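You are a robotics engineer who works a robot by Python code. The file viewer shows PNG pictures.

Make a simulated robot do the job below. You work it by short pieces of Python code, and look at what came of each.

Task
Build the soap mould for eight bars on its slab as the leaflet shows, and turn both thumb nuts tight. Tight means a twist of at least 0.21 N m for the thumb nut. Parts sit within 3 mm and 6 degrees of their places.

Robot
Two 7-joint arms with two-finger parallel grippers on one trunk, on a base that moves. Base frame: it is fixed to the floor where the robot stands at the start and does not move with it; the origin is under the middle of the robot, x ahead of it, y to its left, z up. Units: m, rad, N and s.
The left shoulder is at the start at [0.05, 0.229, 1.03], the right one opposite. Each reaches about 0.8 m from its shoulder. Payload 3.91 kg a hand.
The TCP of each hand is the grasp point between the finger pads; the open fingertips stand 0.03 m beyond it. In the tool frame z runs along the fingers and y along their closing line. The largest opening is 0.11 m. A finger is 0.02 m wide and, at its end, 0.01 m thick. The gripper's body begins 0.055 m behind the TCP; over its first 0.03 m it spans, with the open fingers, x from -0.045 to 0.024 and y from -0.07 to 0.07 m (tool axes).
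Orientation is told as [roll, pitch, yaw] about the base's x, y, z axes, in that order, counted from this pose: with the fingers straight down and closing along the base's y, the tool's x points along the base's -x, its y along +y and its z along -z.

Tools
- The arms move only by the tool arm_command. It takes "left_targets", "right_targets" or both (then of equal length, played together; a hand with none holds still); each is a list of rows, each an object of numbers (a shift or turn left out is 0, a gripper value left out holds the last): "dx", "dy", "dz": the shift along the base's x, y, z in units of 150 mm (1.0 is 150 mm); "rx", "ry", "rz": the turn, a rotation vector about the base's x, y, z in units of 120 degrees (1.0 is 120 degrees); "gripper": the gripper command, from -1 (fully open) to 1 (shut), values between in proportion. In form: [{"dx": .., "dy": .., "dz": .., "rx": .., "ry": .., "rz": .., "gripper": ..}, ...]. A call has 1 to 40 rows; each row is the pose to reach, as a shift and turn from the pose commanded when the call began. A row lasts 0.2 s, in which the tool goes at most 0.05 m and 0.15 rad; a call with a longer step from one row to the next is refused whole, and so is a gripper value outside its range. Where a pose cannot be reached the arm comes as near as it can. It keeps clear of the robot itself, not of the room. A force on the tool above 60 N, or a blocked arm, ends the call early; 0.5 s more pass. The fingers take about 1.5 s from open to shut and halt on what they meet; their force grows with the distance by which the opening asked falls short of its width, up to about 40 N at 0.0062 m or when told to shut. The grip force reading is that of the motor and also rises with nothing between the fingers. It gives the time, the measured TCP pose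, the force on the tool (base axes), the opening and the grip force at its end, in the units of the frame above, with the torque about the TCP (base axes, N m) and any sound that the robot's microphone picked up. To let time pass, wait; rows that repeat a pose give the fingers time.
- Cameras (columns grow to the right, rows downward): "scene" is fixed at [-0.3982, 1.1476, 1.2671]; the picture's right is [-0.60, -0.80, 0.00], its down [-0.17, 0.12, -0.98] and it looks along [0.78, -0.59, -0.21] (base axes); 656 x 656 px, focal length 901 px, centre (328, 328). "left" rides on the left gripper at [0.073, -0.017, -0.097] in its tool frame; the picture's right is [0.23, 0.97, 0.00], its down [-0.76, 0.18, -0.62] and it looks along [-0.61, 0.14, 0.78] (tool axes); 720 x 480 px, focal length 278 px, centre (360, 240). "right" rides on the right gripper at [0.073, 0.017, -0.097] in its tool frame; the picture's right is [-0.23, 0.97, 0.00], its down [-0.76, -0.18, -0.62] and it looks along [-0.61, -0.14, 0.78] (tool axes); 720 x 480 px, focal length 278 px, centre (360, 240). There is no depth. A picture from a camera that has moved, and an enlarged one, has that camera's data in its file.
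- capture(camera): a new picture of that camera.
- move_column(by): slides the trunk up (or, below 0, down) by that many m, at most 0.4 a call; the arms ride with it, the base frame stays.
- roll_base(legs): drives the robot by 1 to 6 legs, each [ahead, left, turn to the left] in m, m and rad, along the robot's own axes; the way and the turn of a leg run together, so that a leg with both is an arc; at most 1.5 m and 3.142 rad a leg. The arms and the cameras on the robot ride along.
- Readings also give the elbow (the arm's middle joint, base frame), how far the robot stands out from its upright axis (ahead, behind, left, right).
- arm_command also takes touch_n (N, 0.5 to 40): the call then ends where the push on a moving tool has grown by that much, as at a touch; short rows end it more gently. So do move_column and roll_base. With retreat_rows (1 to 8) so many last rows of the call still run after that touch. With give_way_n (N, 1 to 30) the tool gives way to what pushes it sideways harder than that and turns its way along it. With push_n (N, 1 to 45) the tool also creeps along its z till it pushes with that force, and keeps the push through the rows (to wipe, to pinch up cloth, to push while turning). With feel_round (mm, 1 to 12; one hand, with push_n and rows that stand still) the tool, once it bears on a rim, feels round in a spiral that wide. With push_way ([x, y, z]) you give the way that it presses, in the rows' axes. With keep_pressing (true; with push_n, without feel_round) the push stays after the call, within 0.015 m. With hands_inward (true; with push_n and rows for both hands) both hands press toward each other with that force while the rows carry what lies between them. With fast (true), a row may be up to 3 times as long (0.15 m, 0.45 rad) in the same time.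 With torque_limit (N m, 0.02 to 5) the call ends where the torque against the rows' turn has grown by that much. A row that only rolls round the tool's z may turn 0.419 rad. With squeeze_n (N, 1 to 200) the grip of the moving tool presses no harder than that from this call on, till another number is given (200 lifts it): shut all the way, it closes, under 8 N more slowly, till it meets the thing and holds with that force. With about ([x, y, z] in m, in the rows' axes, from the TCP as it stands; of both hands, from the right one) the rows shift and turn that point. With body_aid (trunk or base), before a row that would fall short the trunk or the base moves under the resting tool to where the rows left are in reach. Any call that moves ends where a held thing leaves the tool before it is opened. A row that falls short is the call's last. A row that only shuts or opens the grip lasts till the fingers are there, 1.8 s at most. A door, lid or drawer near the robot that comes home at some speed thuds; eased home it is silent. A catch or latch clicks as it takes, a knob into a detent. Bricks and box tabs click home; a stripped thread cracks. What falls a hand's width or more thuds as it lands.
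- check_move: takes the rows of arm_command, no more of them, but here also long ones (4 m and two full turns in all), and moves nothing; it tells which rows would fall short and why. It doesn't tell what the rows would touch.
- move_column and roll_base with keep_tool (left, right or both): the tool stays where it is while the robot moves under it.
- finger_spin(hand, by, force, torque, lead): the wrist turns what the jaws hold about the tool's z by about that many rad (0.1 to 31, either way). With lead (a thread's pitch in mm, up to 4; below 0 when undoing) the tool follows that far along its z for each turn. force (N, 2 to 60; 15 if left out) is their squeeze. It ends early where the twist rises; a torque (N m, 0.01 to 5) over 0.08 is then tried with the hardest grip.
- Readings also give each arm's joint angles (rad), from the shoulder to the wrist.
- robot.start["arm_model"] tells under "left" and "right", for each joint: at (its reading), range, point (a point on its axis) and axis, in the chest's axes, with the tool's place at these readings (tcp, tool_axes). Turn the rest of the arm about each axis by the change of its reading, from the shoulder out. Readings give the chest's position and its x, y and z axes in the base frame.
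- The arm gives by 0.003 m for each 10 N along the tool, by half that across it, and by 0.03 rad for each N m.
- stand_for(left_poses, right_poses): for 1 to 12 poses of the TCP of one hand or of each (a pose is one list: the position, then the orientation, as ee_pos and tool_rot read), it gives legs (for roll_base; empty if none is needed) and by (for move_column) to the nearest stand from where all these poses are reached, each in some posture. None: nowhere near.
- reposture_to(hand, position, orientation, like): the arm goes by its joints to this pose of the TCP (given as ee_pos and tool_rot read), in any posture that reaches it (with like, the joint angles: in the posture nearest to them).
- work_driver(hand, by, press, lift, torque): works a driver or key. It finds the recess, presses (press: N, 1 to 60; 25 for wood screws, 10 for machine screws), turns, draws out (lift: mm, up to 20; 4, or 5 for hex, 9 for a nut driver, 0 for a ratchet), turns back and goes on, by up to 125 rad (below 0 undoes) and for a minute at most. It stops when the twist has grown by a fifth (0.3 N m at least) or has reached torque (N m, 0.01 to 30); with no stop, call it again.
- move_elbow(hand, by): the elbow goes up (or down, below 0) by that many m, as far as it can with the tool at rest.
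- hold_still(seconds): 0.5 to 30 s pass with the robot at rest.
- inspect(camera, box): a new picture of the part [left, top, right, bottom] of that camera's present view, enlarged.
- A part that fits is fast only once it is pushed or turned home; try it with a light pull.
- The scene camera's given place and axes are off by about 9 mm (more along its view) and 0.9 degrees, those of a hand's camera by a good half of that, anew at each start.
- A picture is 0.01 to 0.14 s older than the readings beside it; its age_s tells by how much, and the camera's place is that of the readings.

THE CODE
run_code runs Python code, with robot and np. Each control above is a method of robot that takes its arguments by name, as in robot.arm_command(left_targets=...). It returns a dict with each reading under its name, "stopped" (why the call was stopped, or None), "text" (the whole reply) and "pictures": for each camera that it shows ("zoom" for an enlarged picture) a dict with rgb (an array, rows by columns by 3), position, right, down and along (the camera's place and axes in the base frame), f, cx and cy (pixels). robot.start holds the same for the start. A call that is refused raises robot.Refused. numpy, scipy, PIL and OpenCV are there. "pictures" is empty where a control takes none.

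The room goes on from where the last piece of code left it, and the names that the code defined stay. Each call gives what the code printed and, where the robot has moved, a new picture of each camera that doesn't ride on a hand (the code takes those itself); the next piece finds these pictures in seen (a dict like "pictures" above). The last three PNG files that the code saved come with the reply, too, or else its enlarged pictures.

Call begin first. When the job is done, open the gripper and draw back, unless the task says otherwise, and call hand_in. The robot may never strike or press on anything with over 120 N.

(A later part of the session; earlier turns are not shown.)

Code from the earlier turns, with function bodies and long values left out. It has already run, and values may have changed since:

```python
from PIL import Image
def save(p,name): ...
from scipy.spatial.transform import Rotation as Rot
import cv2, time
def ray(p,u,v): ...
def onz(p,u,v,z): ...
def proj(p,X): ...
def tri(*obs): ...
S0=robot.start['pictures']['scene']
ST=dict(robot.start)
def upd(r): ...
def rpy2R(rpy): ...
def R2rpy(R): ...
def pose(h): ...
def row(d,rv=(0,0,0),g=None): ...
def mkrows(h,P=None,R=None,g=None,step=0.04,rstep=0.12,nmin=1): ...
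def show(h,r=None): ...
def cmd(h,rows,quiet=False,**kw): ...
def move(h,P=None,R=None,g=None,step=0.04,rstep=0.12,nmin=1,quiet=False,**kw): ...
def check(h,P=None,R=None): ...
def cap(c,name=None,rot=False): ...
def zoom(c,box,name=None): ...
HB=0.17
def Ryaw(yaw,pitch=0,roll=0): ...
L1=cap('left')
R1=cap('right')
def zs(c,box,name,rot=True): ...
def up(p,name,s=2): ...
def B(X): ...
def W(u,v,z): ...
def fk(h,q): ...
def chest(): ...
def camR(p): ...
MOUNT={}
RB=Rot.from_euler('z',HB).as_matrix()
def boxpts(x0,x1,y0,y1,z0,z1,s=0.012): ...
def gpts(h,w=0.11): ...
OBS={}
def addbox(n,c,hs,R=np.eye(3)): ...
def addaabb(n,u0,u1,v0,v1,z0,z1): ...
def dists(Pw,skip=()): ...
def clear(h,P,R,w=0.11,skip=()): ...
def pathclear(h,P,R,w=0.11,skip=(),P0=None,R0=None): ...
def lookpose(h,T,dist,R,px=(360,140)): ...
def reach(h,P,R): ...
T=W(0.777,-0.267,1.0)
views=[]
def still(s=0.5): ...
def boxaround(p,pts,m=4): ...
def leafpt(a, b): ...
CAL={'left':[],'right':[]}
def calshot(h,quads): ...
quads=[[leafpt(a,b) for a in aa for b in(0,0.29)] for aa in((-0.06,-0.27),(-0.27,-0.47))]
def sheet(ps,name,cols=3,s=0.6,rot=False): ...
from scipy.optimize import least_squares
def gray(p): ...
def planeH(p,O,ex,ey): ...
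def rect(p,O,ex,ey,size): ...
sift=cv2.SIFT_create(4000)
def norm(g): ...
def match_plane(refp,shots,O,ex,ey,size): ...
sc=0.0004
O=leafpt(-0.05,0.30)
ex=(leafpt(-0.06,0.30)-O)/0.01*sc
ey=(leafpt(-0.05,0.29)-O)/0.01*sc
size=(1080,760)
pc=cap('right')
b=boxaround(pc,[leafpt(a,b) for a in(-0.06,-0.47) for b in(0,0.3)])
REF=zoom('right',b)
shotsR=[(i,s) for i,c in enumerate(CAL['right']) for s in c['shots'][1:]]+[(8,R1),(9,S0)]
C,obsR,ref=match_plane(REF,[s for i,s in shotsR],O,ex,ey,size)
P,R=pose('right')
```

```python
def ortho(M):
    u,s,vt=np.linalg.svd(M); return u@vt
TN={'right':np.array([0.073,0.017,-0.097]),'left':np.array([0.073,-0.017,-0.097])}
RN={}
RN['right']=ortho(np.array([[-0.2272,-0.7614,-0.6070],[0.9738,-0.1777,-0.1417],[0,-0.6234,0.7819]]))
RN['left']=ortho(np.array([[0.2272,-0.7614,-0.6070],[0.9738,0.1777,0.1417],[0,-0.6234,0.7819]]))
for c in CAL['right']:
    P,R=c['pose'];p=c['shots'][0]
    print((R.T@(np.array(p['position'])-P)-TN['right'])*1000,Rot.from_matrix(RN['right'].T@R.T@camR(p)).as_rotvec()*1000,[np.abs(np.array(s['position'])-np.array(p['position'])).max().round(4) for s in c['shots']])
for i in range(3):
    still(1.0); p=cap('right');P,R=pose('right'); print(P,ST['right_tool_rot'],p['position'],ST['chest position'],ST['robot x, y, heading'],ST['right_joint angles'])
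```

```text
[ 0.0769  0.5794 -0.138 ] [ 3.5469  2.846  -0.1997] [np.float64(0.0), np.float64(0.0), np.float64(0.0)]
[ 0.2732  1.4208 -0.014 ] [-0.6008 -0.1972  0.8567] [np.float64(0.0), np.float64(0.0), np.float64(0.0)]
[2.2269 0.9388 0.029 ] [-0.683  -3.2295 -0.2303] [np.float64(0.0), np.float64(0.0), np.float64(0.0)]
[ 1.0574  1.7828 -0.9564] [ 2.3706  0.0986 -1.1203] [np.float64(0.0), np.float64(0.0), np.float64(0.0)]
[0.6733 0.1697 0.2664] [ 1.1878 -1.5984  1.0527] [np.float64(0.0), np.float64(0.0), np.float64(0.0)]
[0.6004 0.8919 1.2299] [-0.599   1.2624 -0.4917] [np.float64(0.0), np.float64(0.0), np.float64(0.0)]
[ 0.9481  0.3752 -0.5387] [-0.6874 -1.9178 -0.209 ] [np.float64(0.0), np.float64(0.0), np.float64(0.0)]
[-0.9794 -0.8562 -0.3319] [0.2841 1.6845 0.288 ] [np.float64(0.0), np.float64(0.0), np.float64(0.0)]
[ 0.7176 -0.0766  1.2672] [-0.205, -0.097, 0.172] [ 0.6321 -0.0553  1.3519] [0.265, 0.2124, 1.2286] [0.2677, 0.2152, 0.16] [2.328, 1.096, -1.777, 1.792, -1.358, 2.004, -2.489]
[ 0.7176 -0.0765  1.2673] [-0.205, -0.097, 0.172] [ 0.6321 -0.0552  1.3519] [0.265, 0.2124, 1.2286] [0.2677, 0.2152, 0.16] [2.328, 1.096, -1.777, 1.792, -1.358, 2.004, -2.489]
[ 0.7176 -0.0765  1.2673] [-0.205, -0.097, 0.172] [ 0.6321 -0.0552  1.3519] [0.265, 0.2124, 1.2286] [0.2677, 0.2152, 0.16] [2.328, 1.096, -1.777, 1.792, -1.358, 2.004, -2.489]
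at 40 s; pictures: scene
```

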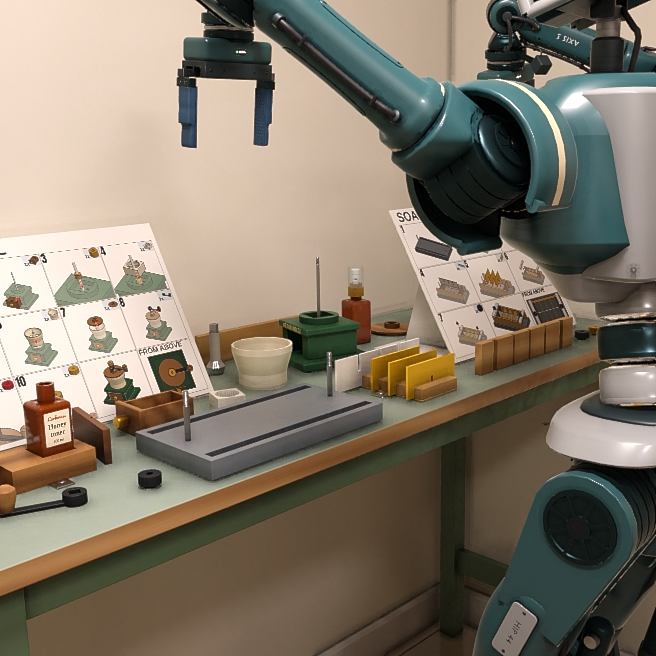

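```python
def expm(v): return Rot.from_rotvec(v).as_matrix()
def logm(R): return Rot.from_matrix(R).as_rotvec()
def nominal(h,p,ps=None):
    t=np.array(p['position'],float);R=ortho(camR(p))
    if ps is not None:
        P,Rt=ps; t2=P+Rt@TN[h];R2_=Rt@RN[h]
        t=(t+t2)/2;R=R@expm(logm(R.T@R2_)/2)
    return t,R
def projc(t,R,p,X):
    Y=(X-t)@R
    return np.c_[p['cx']+p['f']*Y[:,0]/Y[:,2],p['cy']+p['f']*Y[:,1]/Y[:,2]]
def calib(viewsN,obs,C,O,ex,ey,hs):
    # viewsN: list of (cam,t,R,weight); obs: list of (view index,pic,dict)
    nv=len(viewsN); names=hs
    Cn=C.astype(float)
    def unpack(x):
        m={h:x[6*k:6*k+6] for k,h in enumerate(names)}; o=6*len(names)
        pl=x[o:o+11]; return m,pl,x[o+11:].reshape(nv,6)
    def pts(pl):
        a=(Cn[:,0]-540)/1000;b=(Cn[:,1]-380)/1000
        w=1+pl[9]*a+pl[10]*b
        return O+540*ex+380*ey+pl[0:3]+np.outer(a/w,ex*1000+pl[3:6])+np.outer(b/w,ey*1000+pl[6:9])
    def res(x):
        m,pl,dv=unpack(x);X=pts(pl);r=[];cams=[]
        for (h,t,R,w),d in zip(viewsN,dv):
            t1=t+R@(m[h][:3]+d[:3]);R1_=R@expm(m[h][3:])@expm(d[3:]);cams.append((t1,R1_))
            r.append(np.r_[d[:3]/0.0005,d[3:]/0.0012]*w)
        for i,p,o in obs:
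            js=list(o);e=(projc(*cams[i],p,X[js])-np.array([o[j] for j in js]))
            r.append((e/0.6).ravel())
        for h in names: r.append(np.r_[m[h][:3]/0.01,m[h][3:]/0.02])
        return np.concatenate(r)
    s=least_squares(res,np.zeros(6*len(names)+11+6*nv),loss='soft_l1',x_scale='jac')
    m,pl,dv=unpack(s.x);cov=np.linalg.inv(s.jac.T@s.jac)
    print('rms',np.sqrt(np.mean(s.fun**2)));print('view resid mm/mrad');print(np.round(dv*1000,1))
    for k,h in enumerate(names): print(h,np.round(m[h]*1000,2),'+-',np.round(np.sqrt(np.diag(cov))[6*k:6*k+6]*1000,2))
    return m,pl,pts(pl)
vN=[('right',*nominal('right',c['shots'][0],c['pose']),1) for c in CAL['right']]+[('right',*nominal('right',R1),0.5),('scene',np.array(S0['position']),ortho(camR(S0)),10)]
ob=[(i,s,o) for (i,s),o in zip(shotsR,obsR) if o]
mR,pl,XL=calib(vN,ob,C,O,ex,ey,['right','scene'])
```

```text
rms 0.32620451400777356
view resid mm/mrad
[[-0.1  0.  -0.6  0.7  1.  -0.2]
 [ 0.2 -0.1  0.5 -1.2  0.1 -0.4]
 [ 0.   0.3 -0.1 -0.2 -0.5 -0.2]
 [-0.1 -0.3  1.  -0.1  0.4  0.3]
 [-0.2 -0.1  0.1  0.1 -0.1  0.6]
 [ 0.   0.2 -0.6  0.2 -0.1 -0.2]
 [ 0.2 -0.  -0.1  0.4 -0.4 -0.2]
 [ 0.  -0.   0.2 -0.5  0.1  0.7]
 [ 0.   0.1 -0.7  1.7 -1.4 -0.6]
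 [ 0.  -0.   0.  -0.  -0.   0. ]]
right [  1.25   2.25  -5.84   2.9  -10.28   8.29] +- [0.53 0.63 1.17 1.19 1.24 1.46]
scene [ 2.35 -4.18  4.19 -8.87 -8.3  17.24] +- [3.31 3.28 5.4  1.95 1.93 1.82]
at 40 s; pictures: none, as the robot has not moved
```

```python
DM={'right':mR['right'].copy(),'scene':mR['scene'].copy(),'left':np.zeros(6)}
def fix(p,h,ps=None):
    t,R=nominal(h,p,ps) if h!='scene' else (np.array(p['position'],float),ortho(camR(p)))
    t=t+R@DM[h][:3];R=R@expm(DM[h][3:])
    q=dict(p);q.update(position=t,right=R[:,0],down=R[:,1],along=R[:,2]);return q
Sf=fix(S0,'scene');R1f=fix(R1,'right')
for n,o in dict(hTR=[(Sf,149,223),(L1,257,259),(R1f,575,231)],hBR=[(Sf,213.5,392),(L1,288,93),(R1f,526,71)]).items():
    X,e=tri(*o);print(n,B(X),e)
print(B(onz(L1,503,144,0.875)),B(onz(L1,483,294,1.13)))
print('soap',B(tri((Sf,390,210),(R1f,306,211.5))[0]),B(tri((Sf,522,196),(R1f,52,263))[0]),B(tri((Sf,453,364),(R1f,274.5,8))[0]))
```

```text
hTR [1.034  0.3271 1.1268] [0.0018, 0.0025, 0.0012]
hBR [0.8966 0.3201 0.8642] [0.0016, 0.0033, 0.0022]
[0.8811 0.73   0.875 ] [1.0177 0.7235 1.13  ]
soap [ 0.8535 -0.0667  1.1263] [ 0.8485 -0.4939  1.1221] [ 0.7069 -0.0643  0.8634]
at 40 s; pictures: none, as the robot has not moved
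```

```python
ang=np.arctan2(0.144,0.263)
addbox('soapleaf',[0.780,-0.28,0.994],[0.004,0.217,0.152],Rot.from_euler('y',ang).as_matrix())
addbox('herbleaf',[0.964,0.535,0.994],[0.004,0.217,0.152],Rot.from_euler('y',ang).as_matrix())
def herbpt(a,b): return W(0.894+b*np.sin(ang),a,0.863+b*np.cos(ang))
T=herbpt(0.535,0.15)
quadsL=[[herbpt(a,b) for a in aa for b in(0,0.29)] for aa in((0.32,0.535),(0.535,0.75))]
for yaw,pit,rol,dist in [(0,-0.3,0,0.36),(0,-0.7,0,0.30),(0.3,-0.6,-0.3,0.33),(0.5,-0.9,-0.5,0.3),(0.9,-0.2,-0.5,0.36),(0.6,-0.4,0,0.36),(-0.3,-0.7,0.5,0.34),(-0.5,-0.3,0.4,0.36),(0.0,-0.1,0.2,0.40)]:
    R=Ryaw(HB+yaw,pit,rol);P=lookpose('left',T,dist,R)
    pc=pathclear('left',P,R); t=reach('left',P,R)
    if pc[0]<0.05 or 'every row' not in t: print('skip',pc,t[:80]); continue
    move('left',P,R,quiet=True); calshot('left',quadsL); show('left')
sheet([c['shots'][0] for c in CAL['left']],'a.png')
```

```text
left t=41.7 p [0.755  0.6641 1.216 ] rpy [ 0.003 -0.3    0.171] F [-0.9, 0.1, -0.6] T [0.0, -0.02, -0.02] w 0.1099 gf 0.1 stop: None
left t=43.5 p [0.7276 0.6616 1.1216] rpy [ 0.002 -0.699  0.167] F [-0.1, 0.0, 0.2] T [0.03, -0.01, 0.0] w 0.1099 gf 0.1 stop: None
left t=45.0 p [0.7072 0.6753 1.1516] rpy [-0.307 -0.602  0.472] F [-0.4, 0.7, 0.2] T [0.01, 0.01, -0.03] w 0.1099 gf 0.1 stop: None
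skip (0.022, 'toner') every row is in reach
left t=47.1 p [0.7247 0.6707 1.1999] rpy [-0.493 -0.2    1.067] F [1.4, 0.1, 0.5] T [0.04, -0.02, 0.02] w 0.1099 gf 0.0 stop: None
left t=49.1 p [0.7711 0.5929 1.2027] rpy [-0.009 -0.4    0.777] F [-0.7, -0.3, -0.1] T [-0.02, 0.01, 0.0] w 0.1099 gf 0.0 stop: None
left t=51.4 p [0.696  0.5961 1.1231] rpy [ 0.508 -0.698 -0.138] F [-0.4, -0.2, -0.6] T [-0.01, 0.0, 0.0] w 0.1099 gf 0.1 stop: None
left t=53.2 p [0.7297 0.6266 1.1909] rpy [ 0.397 -0.297 -0.326] F [-0.9, 0.3, -0.9] T [0.06, -0.01, -0.01] w 0.1099 gf 0.1 stop: None
skip (0.162, 'herbleaf') left hand would fall short: row 5 (row 5: joint 1, 2 at its end (1 is at the sho
at 53 s; pictures: scene, a.png
```

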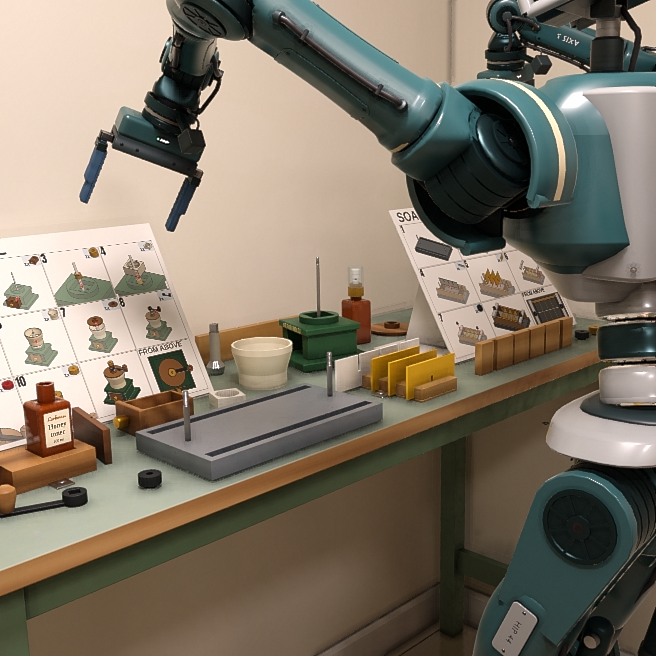

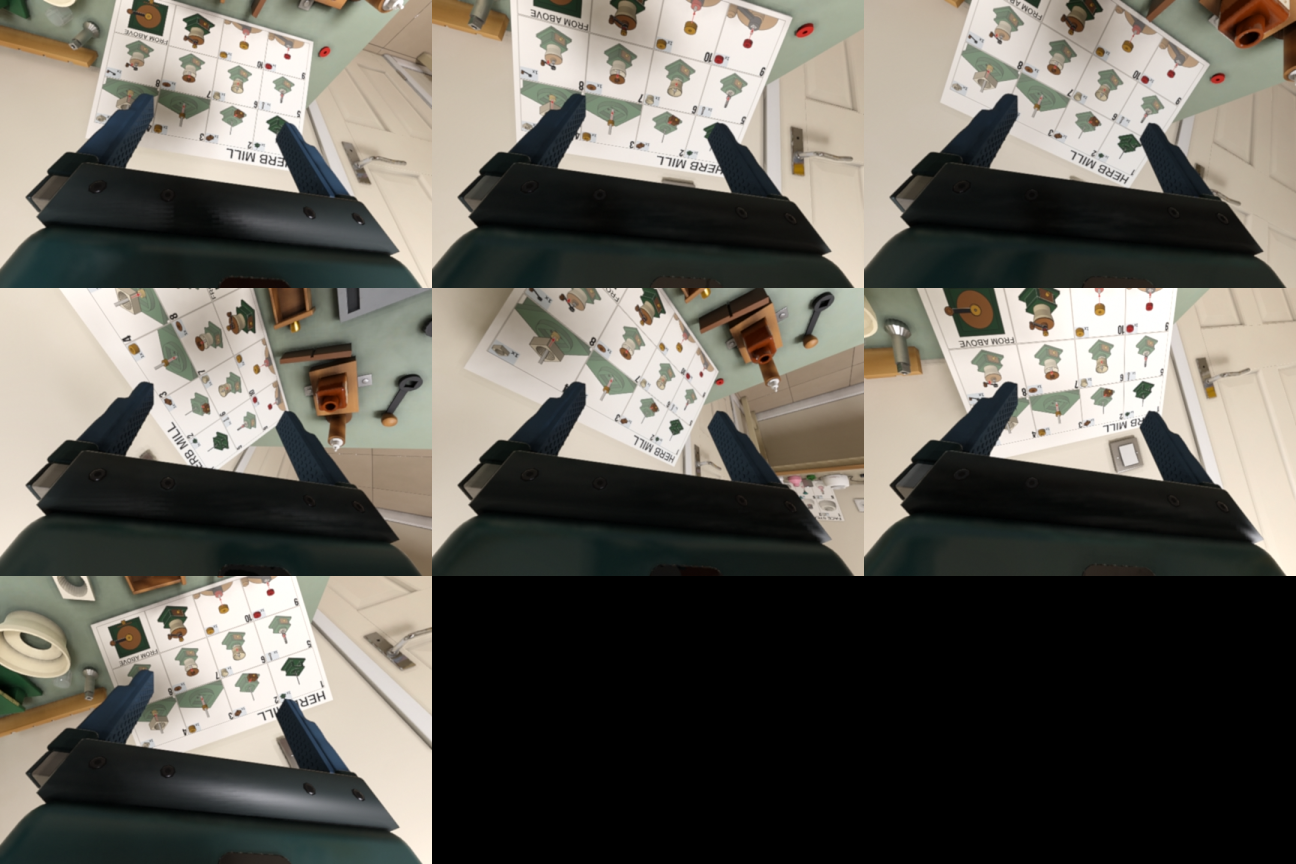

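```python
O2=herbpt(0.76,0.31);ex2=(herbpt(0.75,0.31)-O2)/0.01*sc;ey2=(herbpt(0.76,0.30)-O2)/0.01*sc;size2=(1120,780)
pc=cap('left');REF2=zoom('left',boxaround(pc,[herbpt(a,b) for a in(0.32,0.75) for b in(0,0.3)]))
SZ2=zoom('scene',[0,220,215,435])
nR=len(CAL['right'])
shotsL=[(10+i,s) for i,c in enumerate(CAL['left']) for s in c['shots'][1:]]+[(17,L1),(8,R1),(9,SZ2)]
C2,obsL,ref2=match_plane(REF2,[s for i,s in shotsL],O2,ex2,ey2,size2)
print(len(C2),[None if o is None else len(o) for o in obsL])
vN2=vN+[('left',*nominal('left',c['shots'][0],c['pose']),1) for c in CAL['left']]+[('left',*nominal('left',L1),0.5)]
def calib2(viewsN,planes,names):
    nv=len(viewsN);npn=len(planes)
    def unpack(x):
        m={h:x[6*k:6*k+6] for k,h in enumerate(names)}; o=6*len(names)
        return m,x[o:o+11*npn].reshape(npn,11),x[o+11*npn:].reshape(nv,6)
    def pts(pl,C,O,ex,ey):
        a=(C[:,0]-540)/1000;b=(C[:,1]-380)/1000
        w=1+pl[9]*a+pl[10]*b
        return O+540*ex+380*ey+pl[0:3]+np.outer(a/w,ex*1000+pl[3:6])+np.outer(b/w,ey*1000+pl[6:9])
    pre=[[(i,p,np.array(list(o)),np.array(list(o.values()))) for i,p,o in P_[0]] for P_ in planes]
    def res(x):
        m,pls,dv=unpack(x);r=[];cams=[]
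        for (h,t,R,w),d in zip(viewsN,dv):
            cams.append((t+R@(m[h][:3]+d[:3]),R@expm(m[h][3:])@expm(d[3:])))
            r.append(np.r_[d[:3]/0.0005,d[3:]/0.001]*w)
        for pl,P_,pr in zip(pls,planes,pre):
            X=pts(pl,*P_[1:])
            for i,p,js,uv in pr: r.append(((projc(*cams[i],p,X[js])-uv)/0.8).ravel())
        for h in names: r.append(np.r_[m[h][:3]/0.01,m[h][3:]/0.02])
        return np.concatenate(r)
    s=least_squares(res,np.zeros(6*len(names)+11*npn+6*nv),loss='soft_l1',x_scale='jac')
    m,pls,dv=unpack(s.x);cov=np.linalg.inv(s.jac.T@s.jac)
    print('rms',np.sqrt(np.mean(s.fun**2)));print(np.round(dv*1000,1))
    for k,h in enumerate(names): print(h,np.round(m[h]*1000,2),'+-',np.round(np.sqrt(np.diag(cov))[6*k:6*k+6]*1000,2))
    return m,[pts(pl,*P_[1:]) for pl,P_ in zip(pls,planes)]
ob2=[(i,s,o) for (i,s),o in zip(shotsL,obsL) if o]
mA,XLs=calib2(vN2,[(ob,C,O,ex,ey),(ob2,C2,O2,ex2,ey2)],['right','left','scene'])
DM={h:mA[h].copy() for h in mA}
```

```text
207 [116, 131, 93, 112, 93, 127, 98, 94, 89, 127, 110, 118, 160, 150, 129, 88, 103]
rms 0.224690447198276
[[-0.  -0.  -0.6  0.6  0.8 -0.3]
 [ 0.2 -0.1  0.5 -0.9  0.1 -0.5]
 [ 0.   0.4 -0.1 -0.2 -0.5 -0. ]
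 [-0.  -0.2  1.  -0.   0.3  0.3]
 [-0.2 -0.1  0.   0.1 -0.1  0.6]
 [ 0.   0.2 -0.6  0.2 -0.  -0.2]
 [ 0.1 -0.  -0.1  0.2 -0.2 -0.2]
 [ 0.  -0.1  0.3 -0.5  0.1  0.5]
 [-0.5  0.1 -0.7  1.8 -1.3 -0.5]
 [ 0.  -0.   0.  -0.  -0.   0. ]
 [-0.5 -0.  -0.5  0.6 -0.6  0.3]
 [-0.5 -0.  -0.3  0.4  0.2 -0.6]
 [ 0.9  0.1  0.1 -0.  -0.1  0.9]
 [-0.1 -0.   0.2 -0.3 -0.6 -0.2]
 [ 0.2  0.5 -0.3 -0.   0.3  0.9]
 [ 0.2 -0.5  0.4  0.2  0.3 -0.1]
 [-0.1  0.   0.4 -0.8  0.2 -1.3]
 [ 0.6  0.1 -0.2 -0.1  0.7  0. ]]
right [  1.21   2.12  -5.3    3.06 -10.03   8.3 ] +- [0.55 0.57 0.75 1.01 1.   0.96]
left [-3.91 -0.79  1.83 -9.14 -0.5   7.11] +- [0.54 0.58 0.74 1.07 1.1  0.99]
scene [ 3.45 -4.79  7.5  -9.09 -8.6  17.13] +- [2.13 2.18 1.72 1.37 1.31 1.1 ]
at 53 s; pictures: 174_zoom.png, 175_zoom.png
```

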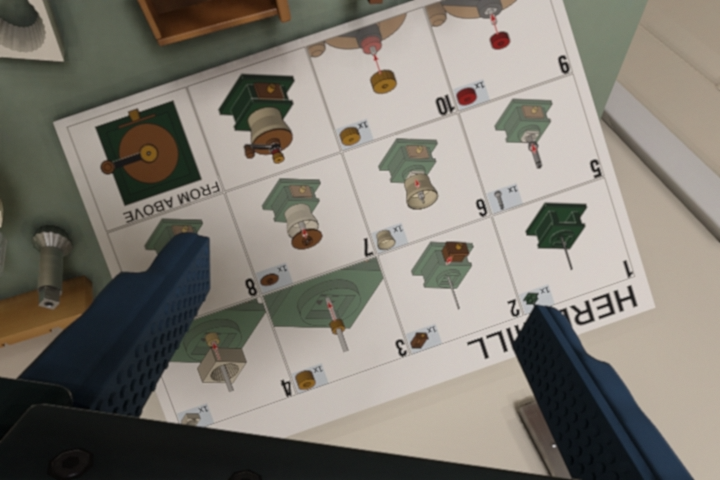

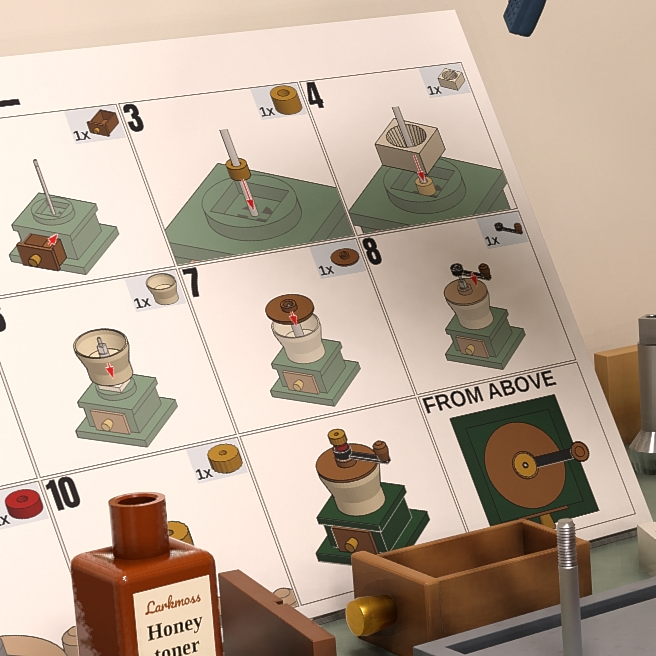

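```python
def shot(h,st=True):
    if h=='scene': return fix(cap(h),h)
    if st: still()
    p=cap(h); q=fix(p,h,pose(h)); q['cam']=h; q['tool']=pose(h); return q
def zb(h,base,box):
    z=zoom(h,box)
    for k in('position','right','down','along'): z[k]=base[k]
    z['cam']=h
    return z
def zat(h,base,X,hw=60):
    u,v=proj(base,X); Hh,Ww=base['rgb'].shape[:2]; hh=hw*Hh/Ww
    u=np.clip(u,hw,Ww-hw);v=np.clip(v,hh,Hh-hh)
    return zb(h,base,[round(u-hw),round(v-hh),round(u+hw),round(v+hh)])
def ortho_view(p,u0,u1,v0,v1,z,s=0.00025,grid=0.01,name=None):
    # picture laid onto the plane z, robot's view: u up, v to the left
    O=W(u1,v1,z);ex=W(0,-s,0);ey=W(-s,0,0);size=(int((v1-v0)/s),int((u1-u0)/s))
    im=cv2.warpPerspective(np.asarray(p['rgb']).astype(np.uint8),planeH(p,O,ex,ey),size,flags=cv2.WARP_INVERSE_MAP|cv2.INTER_CUBIC)
    if grid:
        for v in np.arange(np.ceil(v0/grid),v1/grid)*grid:
            x=int(round((v1-v)/s));cv2.line(im,(x,0),(x,8),(255,0,0),1);cv2.putText(im,'%d'%round(v*1000),(x-12,20),0,0.35,(255,0,0),1)
        for u in np.arange(np.ceil(u0/grid),u1/grid)*grid:
            y=int(round((u1-u)/s));cv2.line(im,(0,y),(8,y),(255,0,0),1);cv2.putText(im,'%d'%round(u*1000),(10,y+4),0,0.35,(255,0,0),1)
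    if name: Image.fromarray(im).save(name)
    return im
def go(h,P,R=None,m=0.03,w=None,skip=(),**kw):
    if R is None: R=pose(h)[1]
    pc=pathclear(h,np.array(P),R,w or ST[h+'_width'],skip); t=reach(h,P,R)
    if pc[0]<m or 'every row' not in t: raise Exception('no go %s %s'%(pc,t))
    return move(h,P,R,**kw)
R=Ryaw(HB-0.15,0.3);P=lookpose('left',W(0.68,0.395,0.89),0.30,R,(360,110));print(B(P))
go('left',P,R)
A1=shot('left');up(A1,'a.png')
```

```text
[0.7404 0.3872 1.0752]
left t=55.0 p [0.6645 0.508  1.0751] rpy [0.003 0.302 0.023] F [0.0, 0.7, 0.1] T [-0.01, 0.01, -0.02] w 0.1099 gf 0.0 stop: None
at 55 s; pictures: scene, a.png
```

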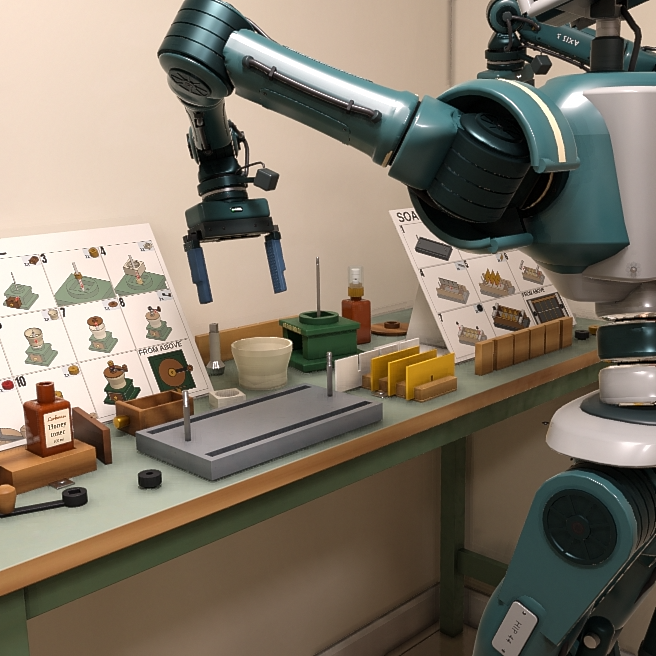

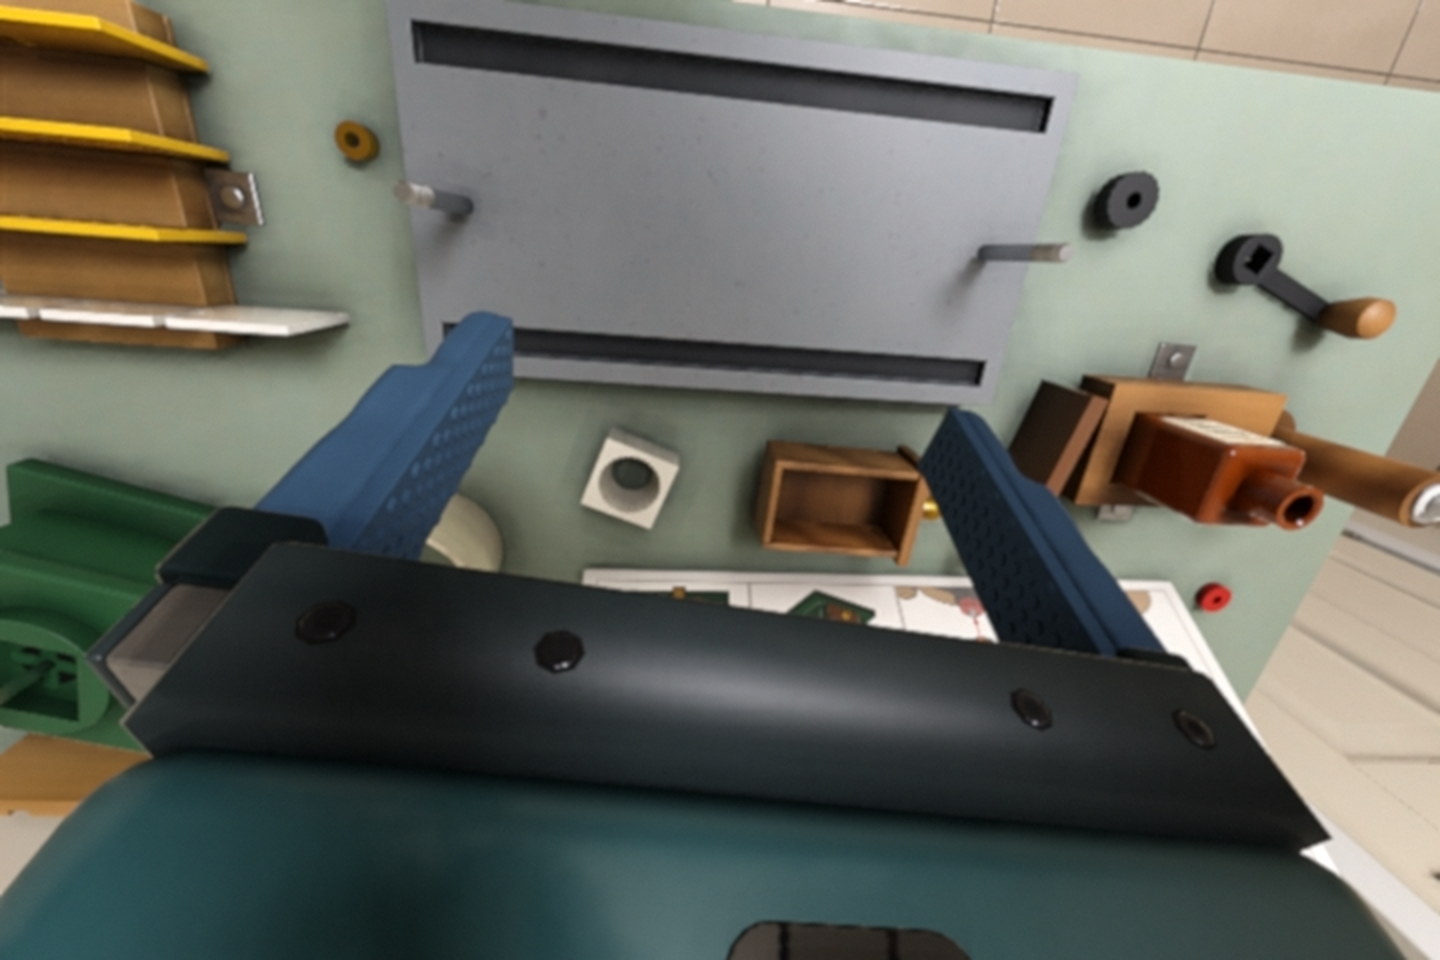

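```python
def hires(h,base,box=None,k=4):
    Hh,Ww=base['rgb'].shape[:2]; tw,th=Ww//k,Hh//k
    if box is None: box=[0,0,Ww,Hh*0.7 if h!='scene' else Hh]
    x0=int(max(0,box[0]));y0=int(max(0,box[1]))
    nx=min(k,int(np.ceil((min(box[2],Ww)-x0)/tw)));ny=min(k,int(np.ceil((min(box[3],Hh)-y0)/th)))
    x0=min(x0,Ww-nx*tw);y0=min(y0,Hh-ny*th)
    out=np.zeros((ny*Hh,nx*Ww,3),np.uint8);z0=None
    for j in range(ny):
        for i in range(nx):
            z=zoom(h,[x0+i*tw,y0+j*th,x0+(i+1)*tw,y0+(j+1)*th])
            if z0 is None: z0=z
            out[j*Hh:(j+1)*Hh,i*Ww:(i+1)*Ww]=z['rgb']
    q=dict(base);q.update(rgb=out,f=z0['f'],cx=z0['cx'],cy=z0['cy']);return q
t0=time.time();A1h=hires('left',A1,[180,0,720,240]);print(time.time()-t0,A1h['f'],A1h['cx'],A1h['cy'],A1h['rgb'].shape)
SB=shot('scene');Sh=hires('scene',SB,[60,330,388,494]);print(Sh['f'],Sh['cx'],Sh['cy'],Sh['rgb'].shape)
save(Sh,'b.png')
def crop(p,box,name=None,s=1):
    x0,y0,x1,y1=[int(b) for b in box]; x0=max(x0,0);y0=max(y0,0)
    im=np.asarray(p['rgb'])[y0:y1,x0:x1].astype(np.uint8)
    if s!=1: im=cv2.resize(im,None,fx=s,fy=s,interpolation=cv2.INTER_CUBIC if s>1 else cv2.INTER_AREA)
    q=dict(p);q.update(rgb=im,f=p['f']*s,cx=(p['cx']-x0)*s,cy=(p['cy']-y0)*s)
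    if name: save(q,name)
    return q
A1c=crop(A1h,[0,0,1600,900],'a.png')
```

```text
8.615322828292847 1110.7 720.0 960.0 (960, 2160, 3)
3604.7 1072.0 -8.0 (656, 1312, 3)
at 55 s; pictures: b.png, a.png
```

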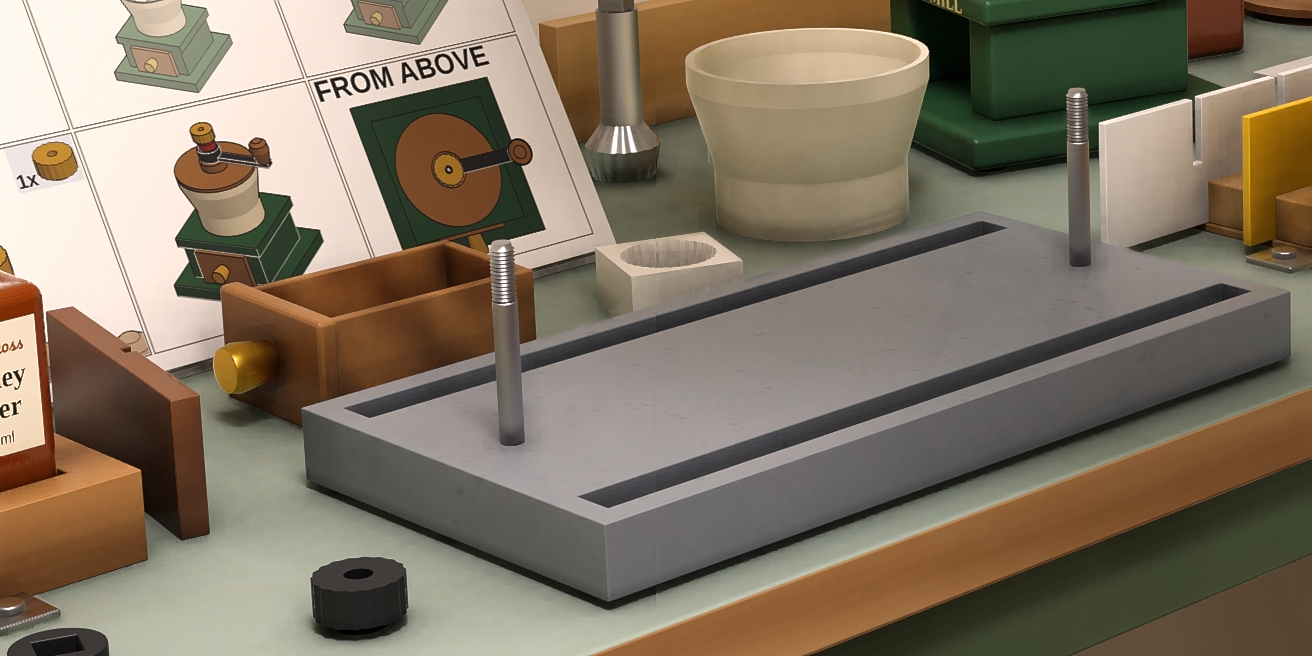

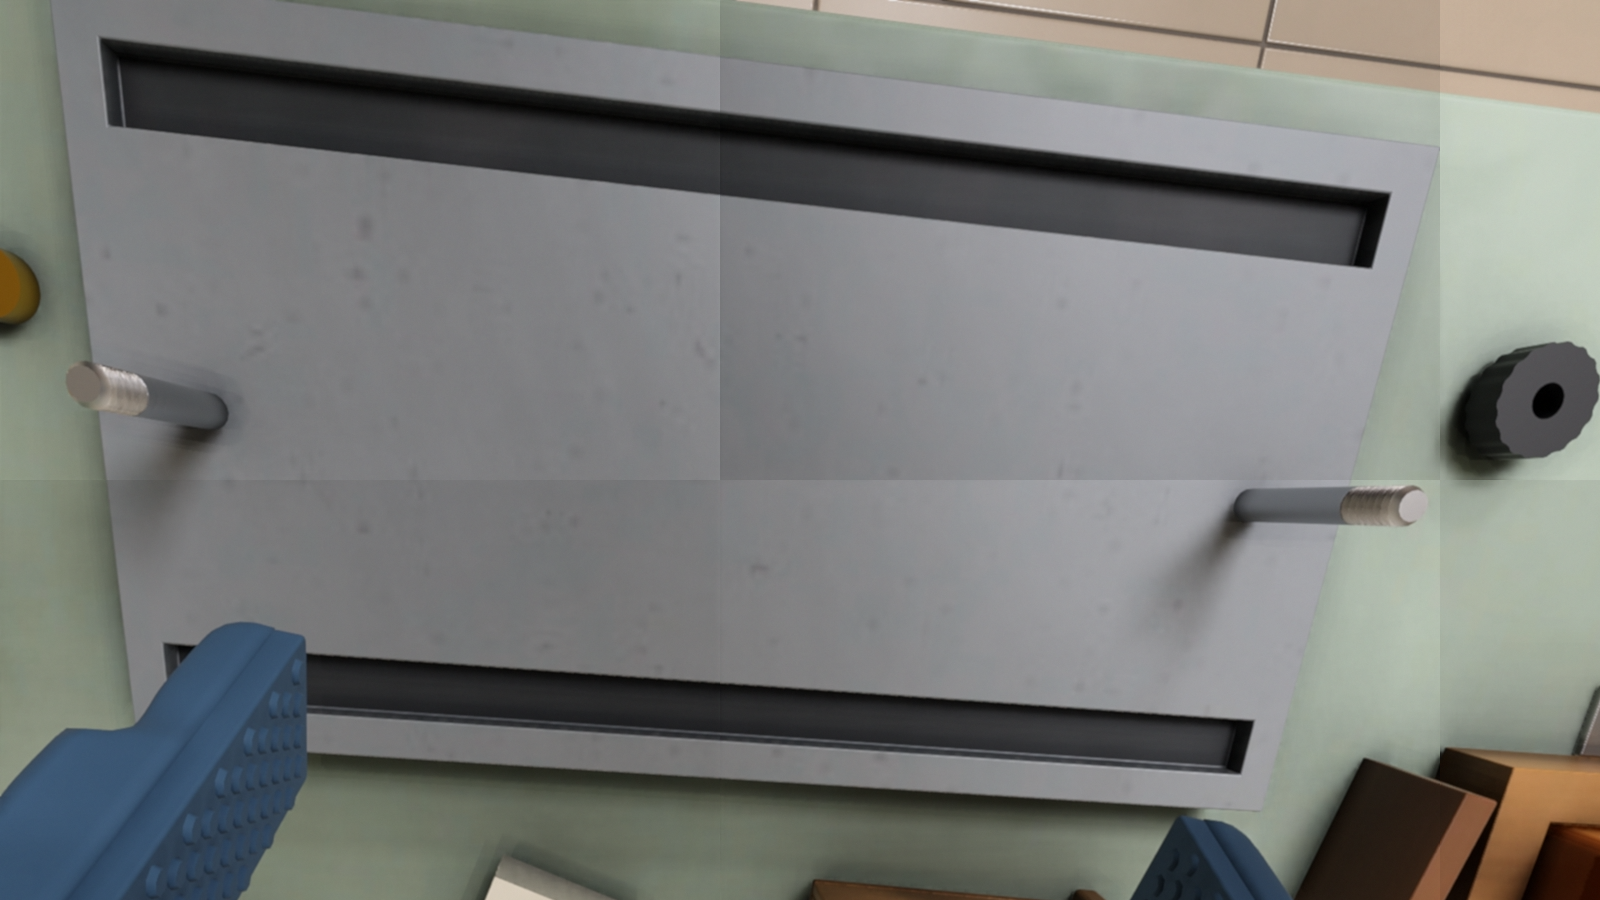

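```python
cor=dict(FL=((607,525),(1439,148)),BL=((303,408),(1262,810)),gF_L_in=((578,497),(1373,268)),gF_L_out=((604,510),(1391,193)),gF_R_in=((1222,283),(107,125)),gF_R_out=((1249,291),(100,37)),gB_L_out=((343,408),(1242,773)),gB_L_in=((372,418),(1254,720)),gB_R_in=((1008,228),(163,642)),studL=((502,243),(1412,506)),studR=((1077,90),(83,383)))
for n,(a,b) in cor.items():
    X,e=tri((Sh,*a),(A1c,*b));print(n,B(X),e,B(onz(A1c,*b,0.888)))
print(B(tri((Sh,358,573),(A1c,1548,401))[0]))
```

```text
FL [0.609  0.5581 0.8875] [0.0007, 0.0007] [0.6095 0.5584 0.888 ]
BL [0.7679 0.5557 0.8878] [0.0004, 0.0004] [0.7681 0.5559 0.888 ]
gF_L_in [0.6339 0.5491 0.8877] [0.0007, 0.0007] [0.6344 0.5495 0.888 ]
gF_L_out [0.619  0.55   0.8872] [0.0001, 0.0001] [0.6191 0.5495 0.888 ]
gF_R_in [0.6294 0.2575 0.8875] [0.0003, 0.0003] [0.6297 0.258  0.888 ]
gF_R_out [0.6145 0.259  0.8881] [0.0003, 0.0003] [0.6143 0.2587 0.888 ]
gB_L_out [0.7576 0.5471 0.8878] [0.0003, 0.0003] [0.7578 0.5473 0.888 ]
gB_L_in [0.7425 0.5467 0.8877] [0.0006, 0.0006] [0.7429 0.547  0.888 ]
gB_R_in [0.738  0.2566 0.8877] [0.0, 0.0] [0.738  0.2567 0.888 ]
studL [0.6885 0.5312 0.9535] [0.0004, 0.0004] [0.686  0.5758 0.888 ]
studR [0.6842 0.2736 0.9536] [0.0002, 0.0002] [0.6804 0.2457 0.888 ]
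[0.6577 0.6131 0.8761]
at 55 s; pictures: none, as the robot has not moved
```

```python
go('left',W(0.62,0.55,1.2),Ryaw(HB,0))
R=Ryaw(HB+0.15,0.25);P=lookpose('right',W(0.64,-0.22,0.89),0.33,R,(360,110));print(B(P),clear('right',P,R))
R=Ryaw(HB+0.15,0.1);P=W(0.67,-0.24,1.12);print(clear('right',P,R))
go('right',P,R)
A2=shot('right');up(A2,'a.png')
```

```text
left t=57.1 p [0.5182 0.6489 1.1989] rpy [-0.002 -0.01   0.166] F [0.4, 0.2, 0.2] T [0.01, 0.01, 0.02] w 0.1099 gf 0.1 stop: None
[ 0.6932 -0.2119  1.108 ] (0.088, 'soapleaf')
(0.119, 'low')
right t=58.5 p [ 0.7068 -0.1232  1.1172] rpy [0.002 0.099 0.316] F [-1.4, -0.3, -0.4] T [0.0, 0.02, 0.04] w 0.1098 gf 0.1 stop: None
at 59 s; pictures: scene, a.png
```

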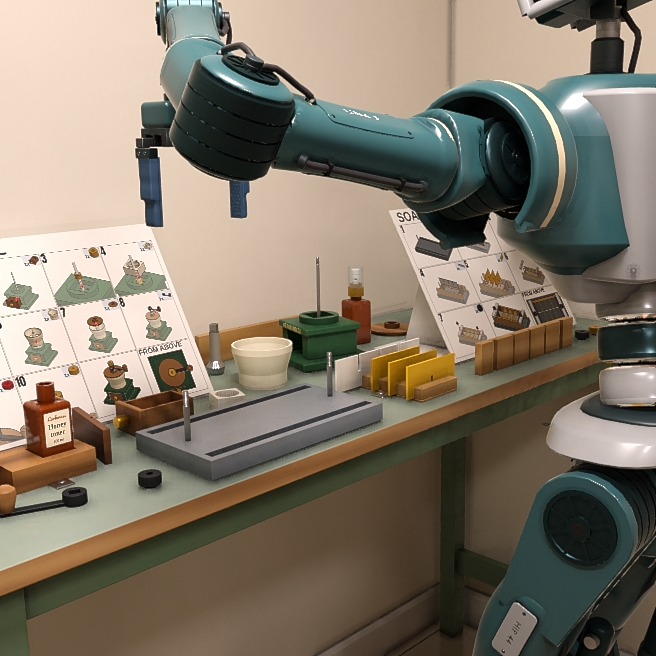

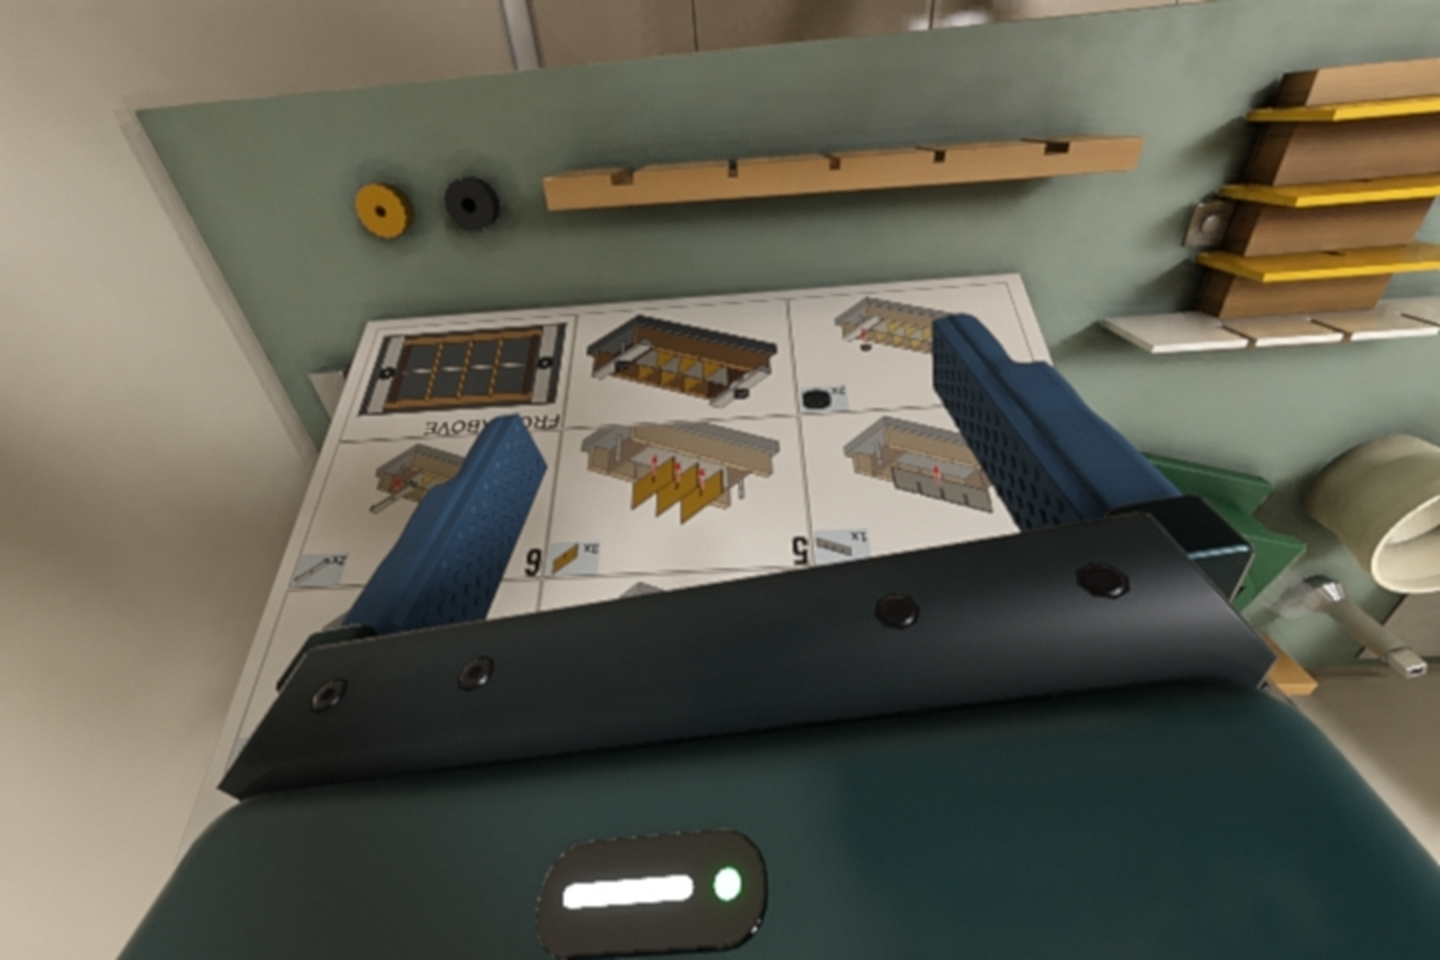

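```python
A2h=hires('right',A2,[220,30,580,150]);save(A2h,'a.png');print(A2h['rgb'].shape)
SB=shot('scene');Sh2=hires('scene',SB,[320,280,640,440]);save(Sh2,'b.png')
A2r=zb('right',A2,[510,20,720,190]);save(A2r,'c.png')
```

```text
(480, 1440, 3)
at 59 s; pictures: a.png, b.png, c.png
```

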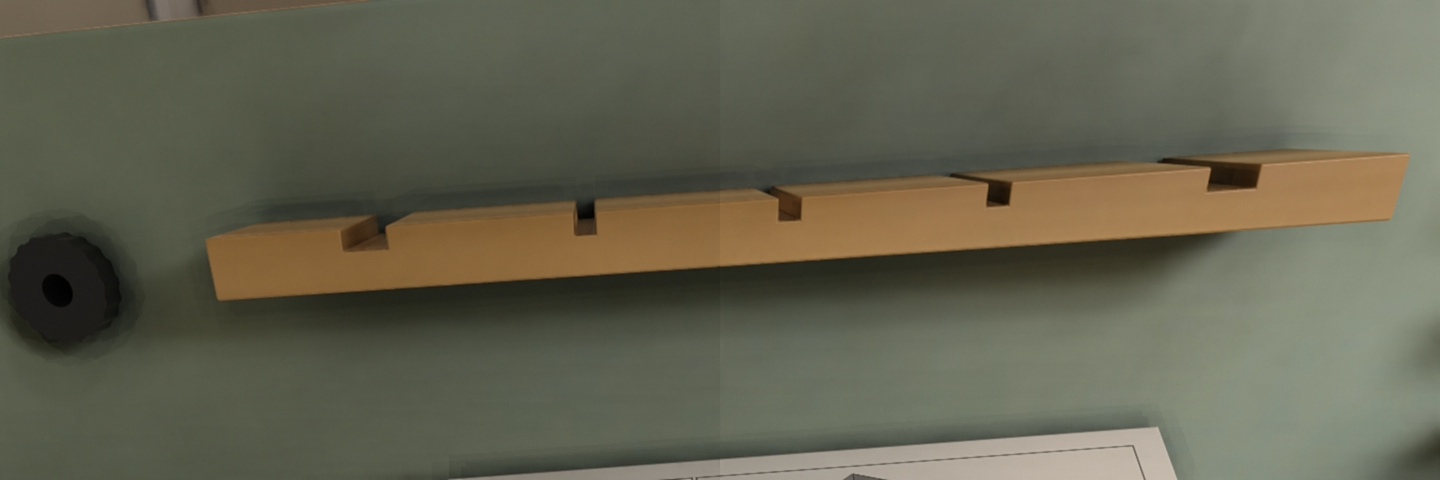

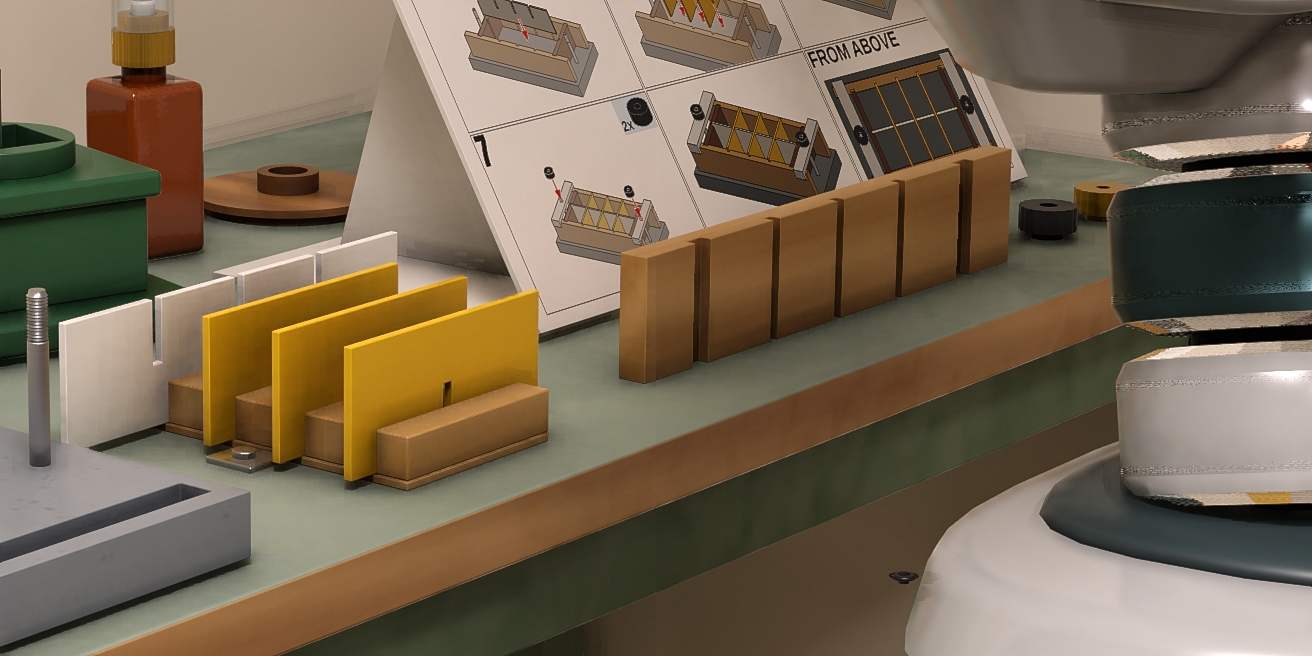

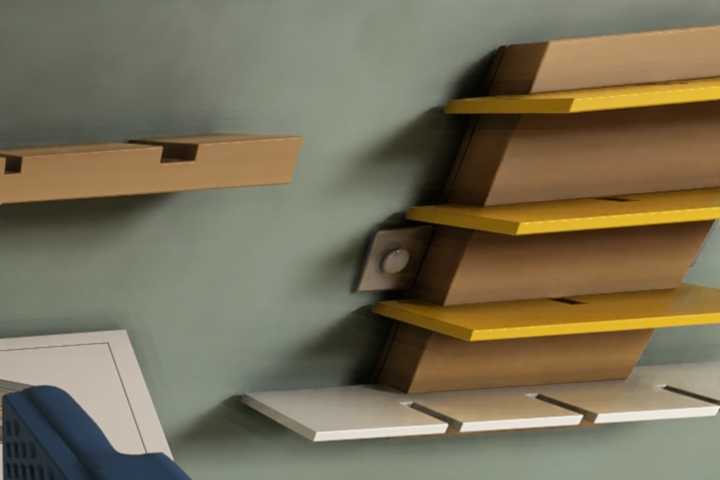

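```python
for n,a,b in [('Lfront',(647,258),(1408,153.5)),('Lback',(621,253),(1393,219)),('Rfront',(1011,150),(206,239))]:
    X,e=tri((Sh2,*a),(A2h,*b));print(n,B(X),e)
zt=0.9205
for n,uv in dict(Rf=(206,239),Rb=(218,300),Lf=(1408,153.5),Lb=(1393,219),g1a=(342,250),g1b=(389,248.5),g2a=(576,235),g2b=(597,234),g3a=(778,221),g3b=(801,220),g4a=(987,207),g4b=(1009,205),g5a=(1207,191),g5b=(1256,187)).items(): print(n,B(onz(A2h,*uv,zt)))
print('bottom',B(onz(Sh2,646,383,0.863)))
for n,a,b in [('y1',(539,292),(574,99)),('y2',(468,279),(520,222)),('y3',(398,264),(473,329)),('w',(398,233),(316,432))]:
    X,e=tri((Sh2,*a),(A2r,*b));print(n,B(X),e)
print('nut2',B(tri((Sh2,1048,203),(A2h,57,290))[0]))
```

```text
Lfront [ 0.6334 -0.0416  0.9146] [0.0001, 0.0001]
Lback [ 0.6467 -0.0414  0.9149] [0.0004, 0.0004]
Rfront [ 0.6245 -0.33    0.9145] [0.0001, 0.0001]
Rf [ 0.6244 -0.328   0.9205]
Rb [ 0.6379 -0.3286  0.9205]
Lf [ 0.6331 -0.0452  0.9205]
Lb [ 0.6464 -0.0445  0.9205]
g1a [ 0.6298 -0.2952  0.9205]
g1b [ 0.6305 -0.2836  0.9205]
g2a [ 0.6319 -0.2378  0.9205]
g2b [ 0.6321 -0.2327  0.9205]
g3a [ 0.6334 -0.1892  0.9205]
g3b [ 0.6337 -0.1837  0.9205]
g4a [ 0.635  -0.1399  0.9205]
g4b [ 0.6351 -0.1348  0.9205]
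g5a [ 0.6365 -0.0892  0.9205]
g5b [ 0.6367 -0.078   0.9205]
bottom [ 0.6278 -0.0343  0.863 ]
y1 [0.6304 0.0396 0.9163] [0.0005, 0.0005]
y2 [0.666  0.0391 0.916 ] [0.0005, 0.0005]
y3 [0.702  0.0384 0.9164] [0.0, 0.0]
w [ 0.7373 -0.0063  0.9165] [0.0003, 0.0003]
nut2 [ 0.635  -0.388   0.8772]
at 59 s; pictures: none, as the robot has not moved
```

```python
go('right',W(0.70,-0.05,1.22),Ryaw(HB,-0.1))
go('right',W(0.95,0.08,1.19),Ryaw(HB+0.15,-0.15))
A3=shot('right');up(A3,'a.png')
```

```text
right t=60.7 p [0.6965 0.0664 1.2226] rpy [-0.004 -0.094  0.173] F [-0.7, 0.5, 0.4] T [0.01, 0.0, 0.04] w 0.1098 gf 0.0 stop: None
right t=63.4 p [0.923  0.24   1.1886] rpy [ 0.004 -0.158  0.324] F [0.7, -0.5, 0.5] T [0.0, -0.02, -0.02] w 0.1098 gf 0.2 stop: None
at 64 s; pictures: scene, a.png
```

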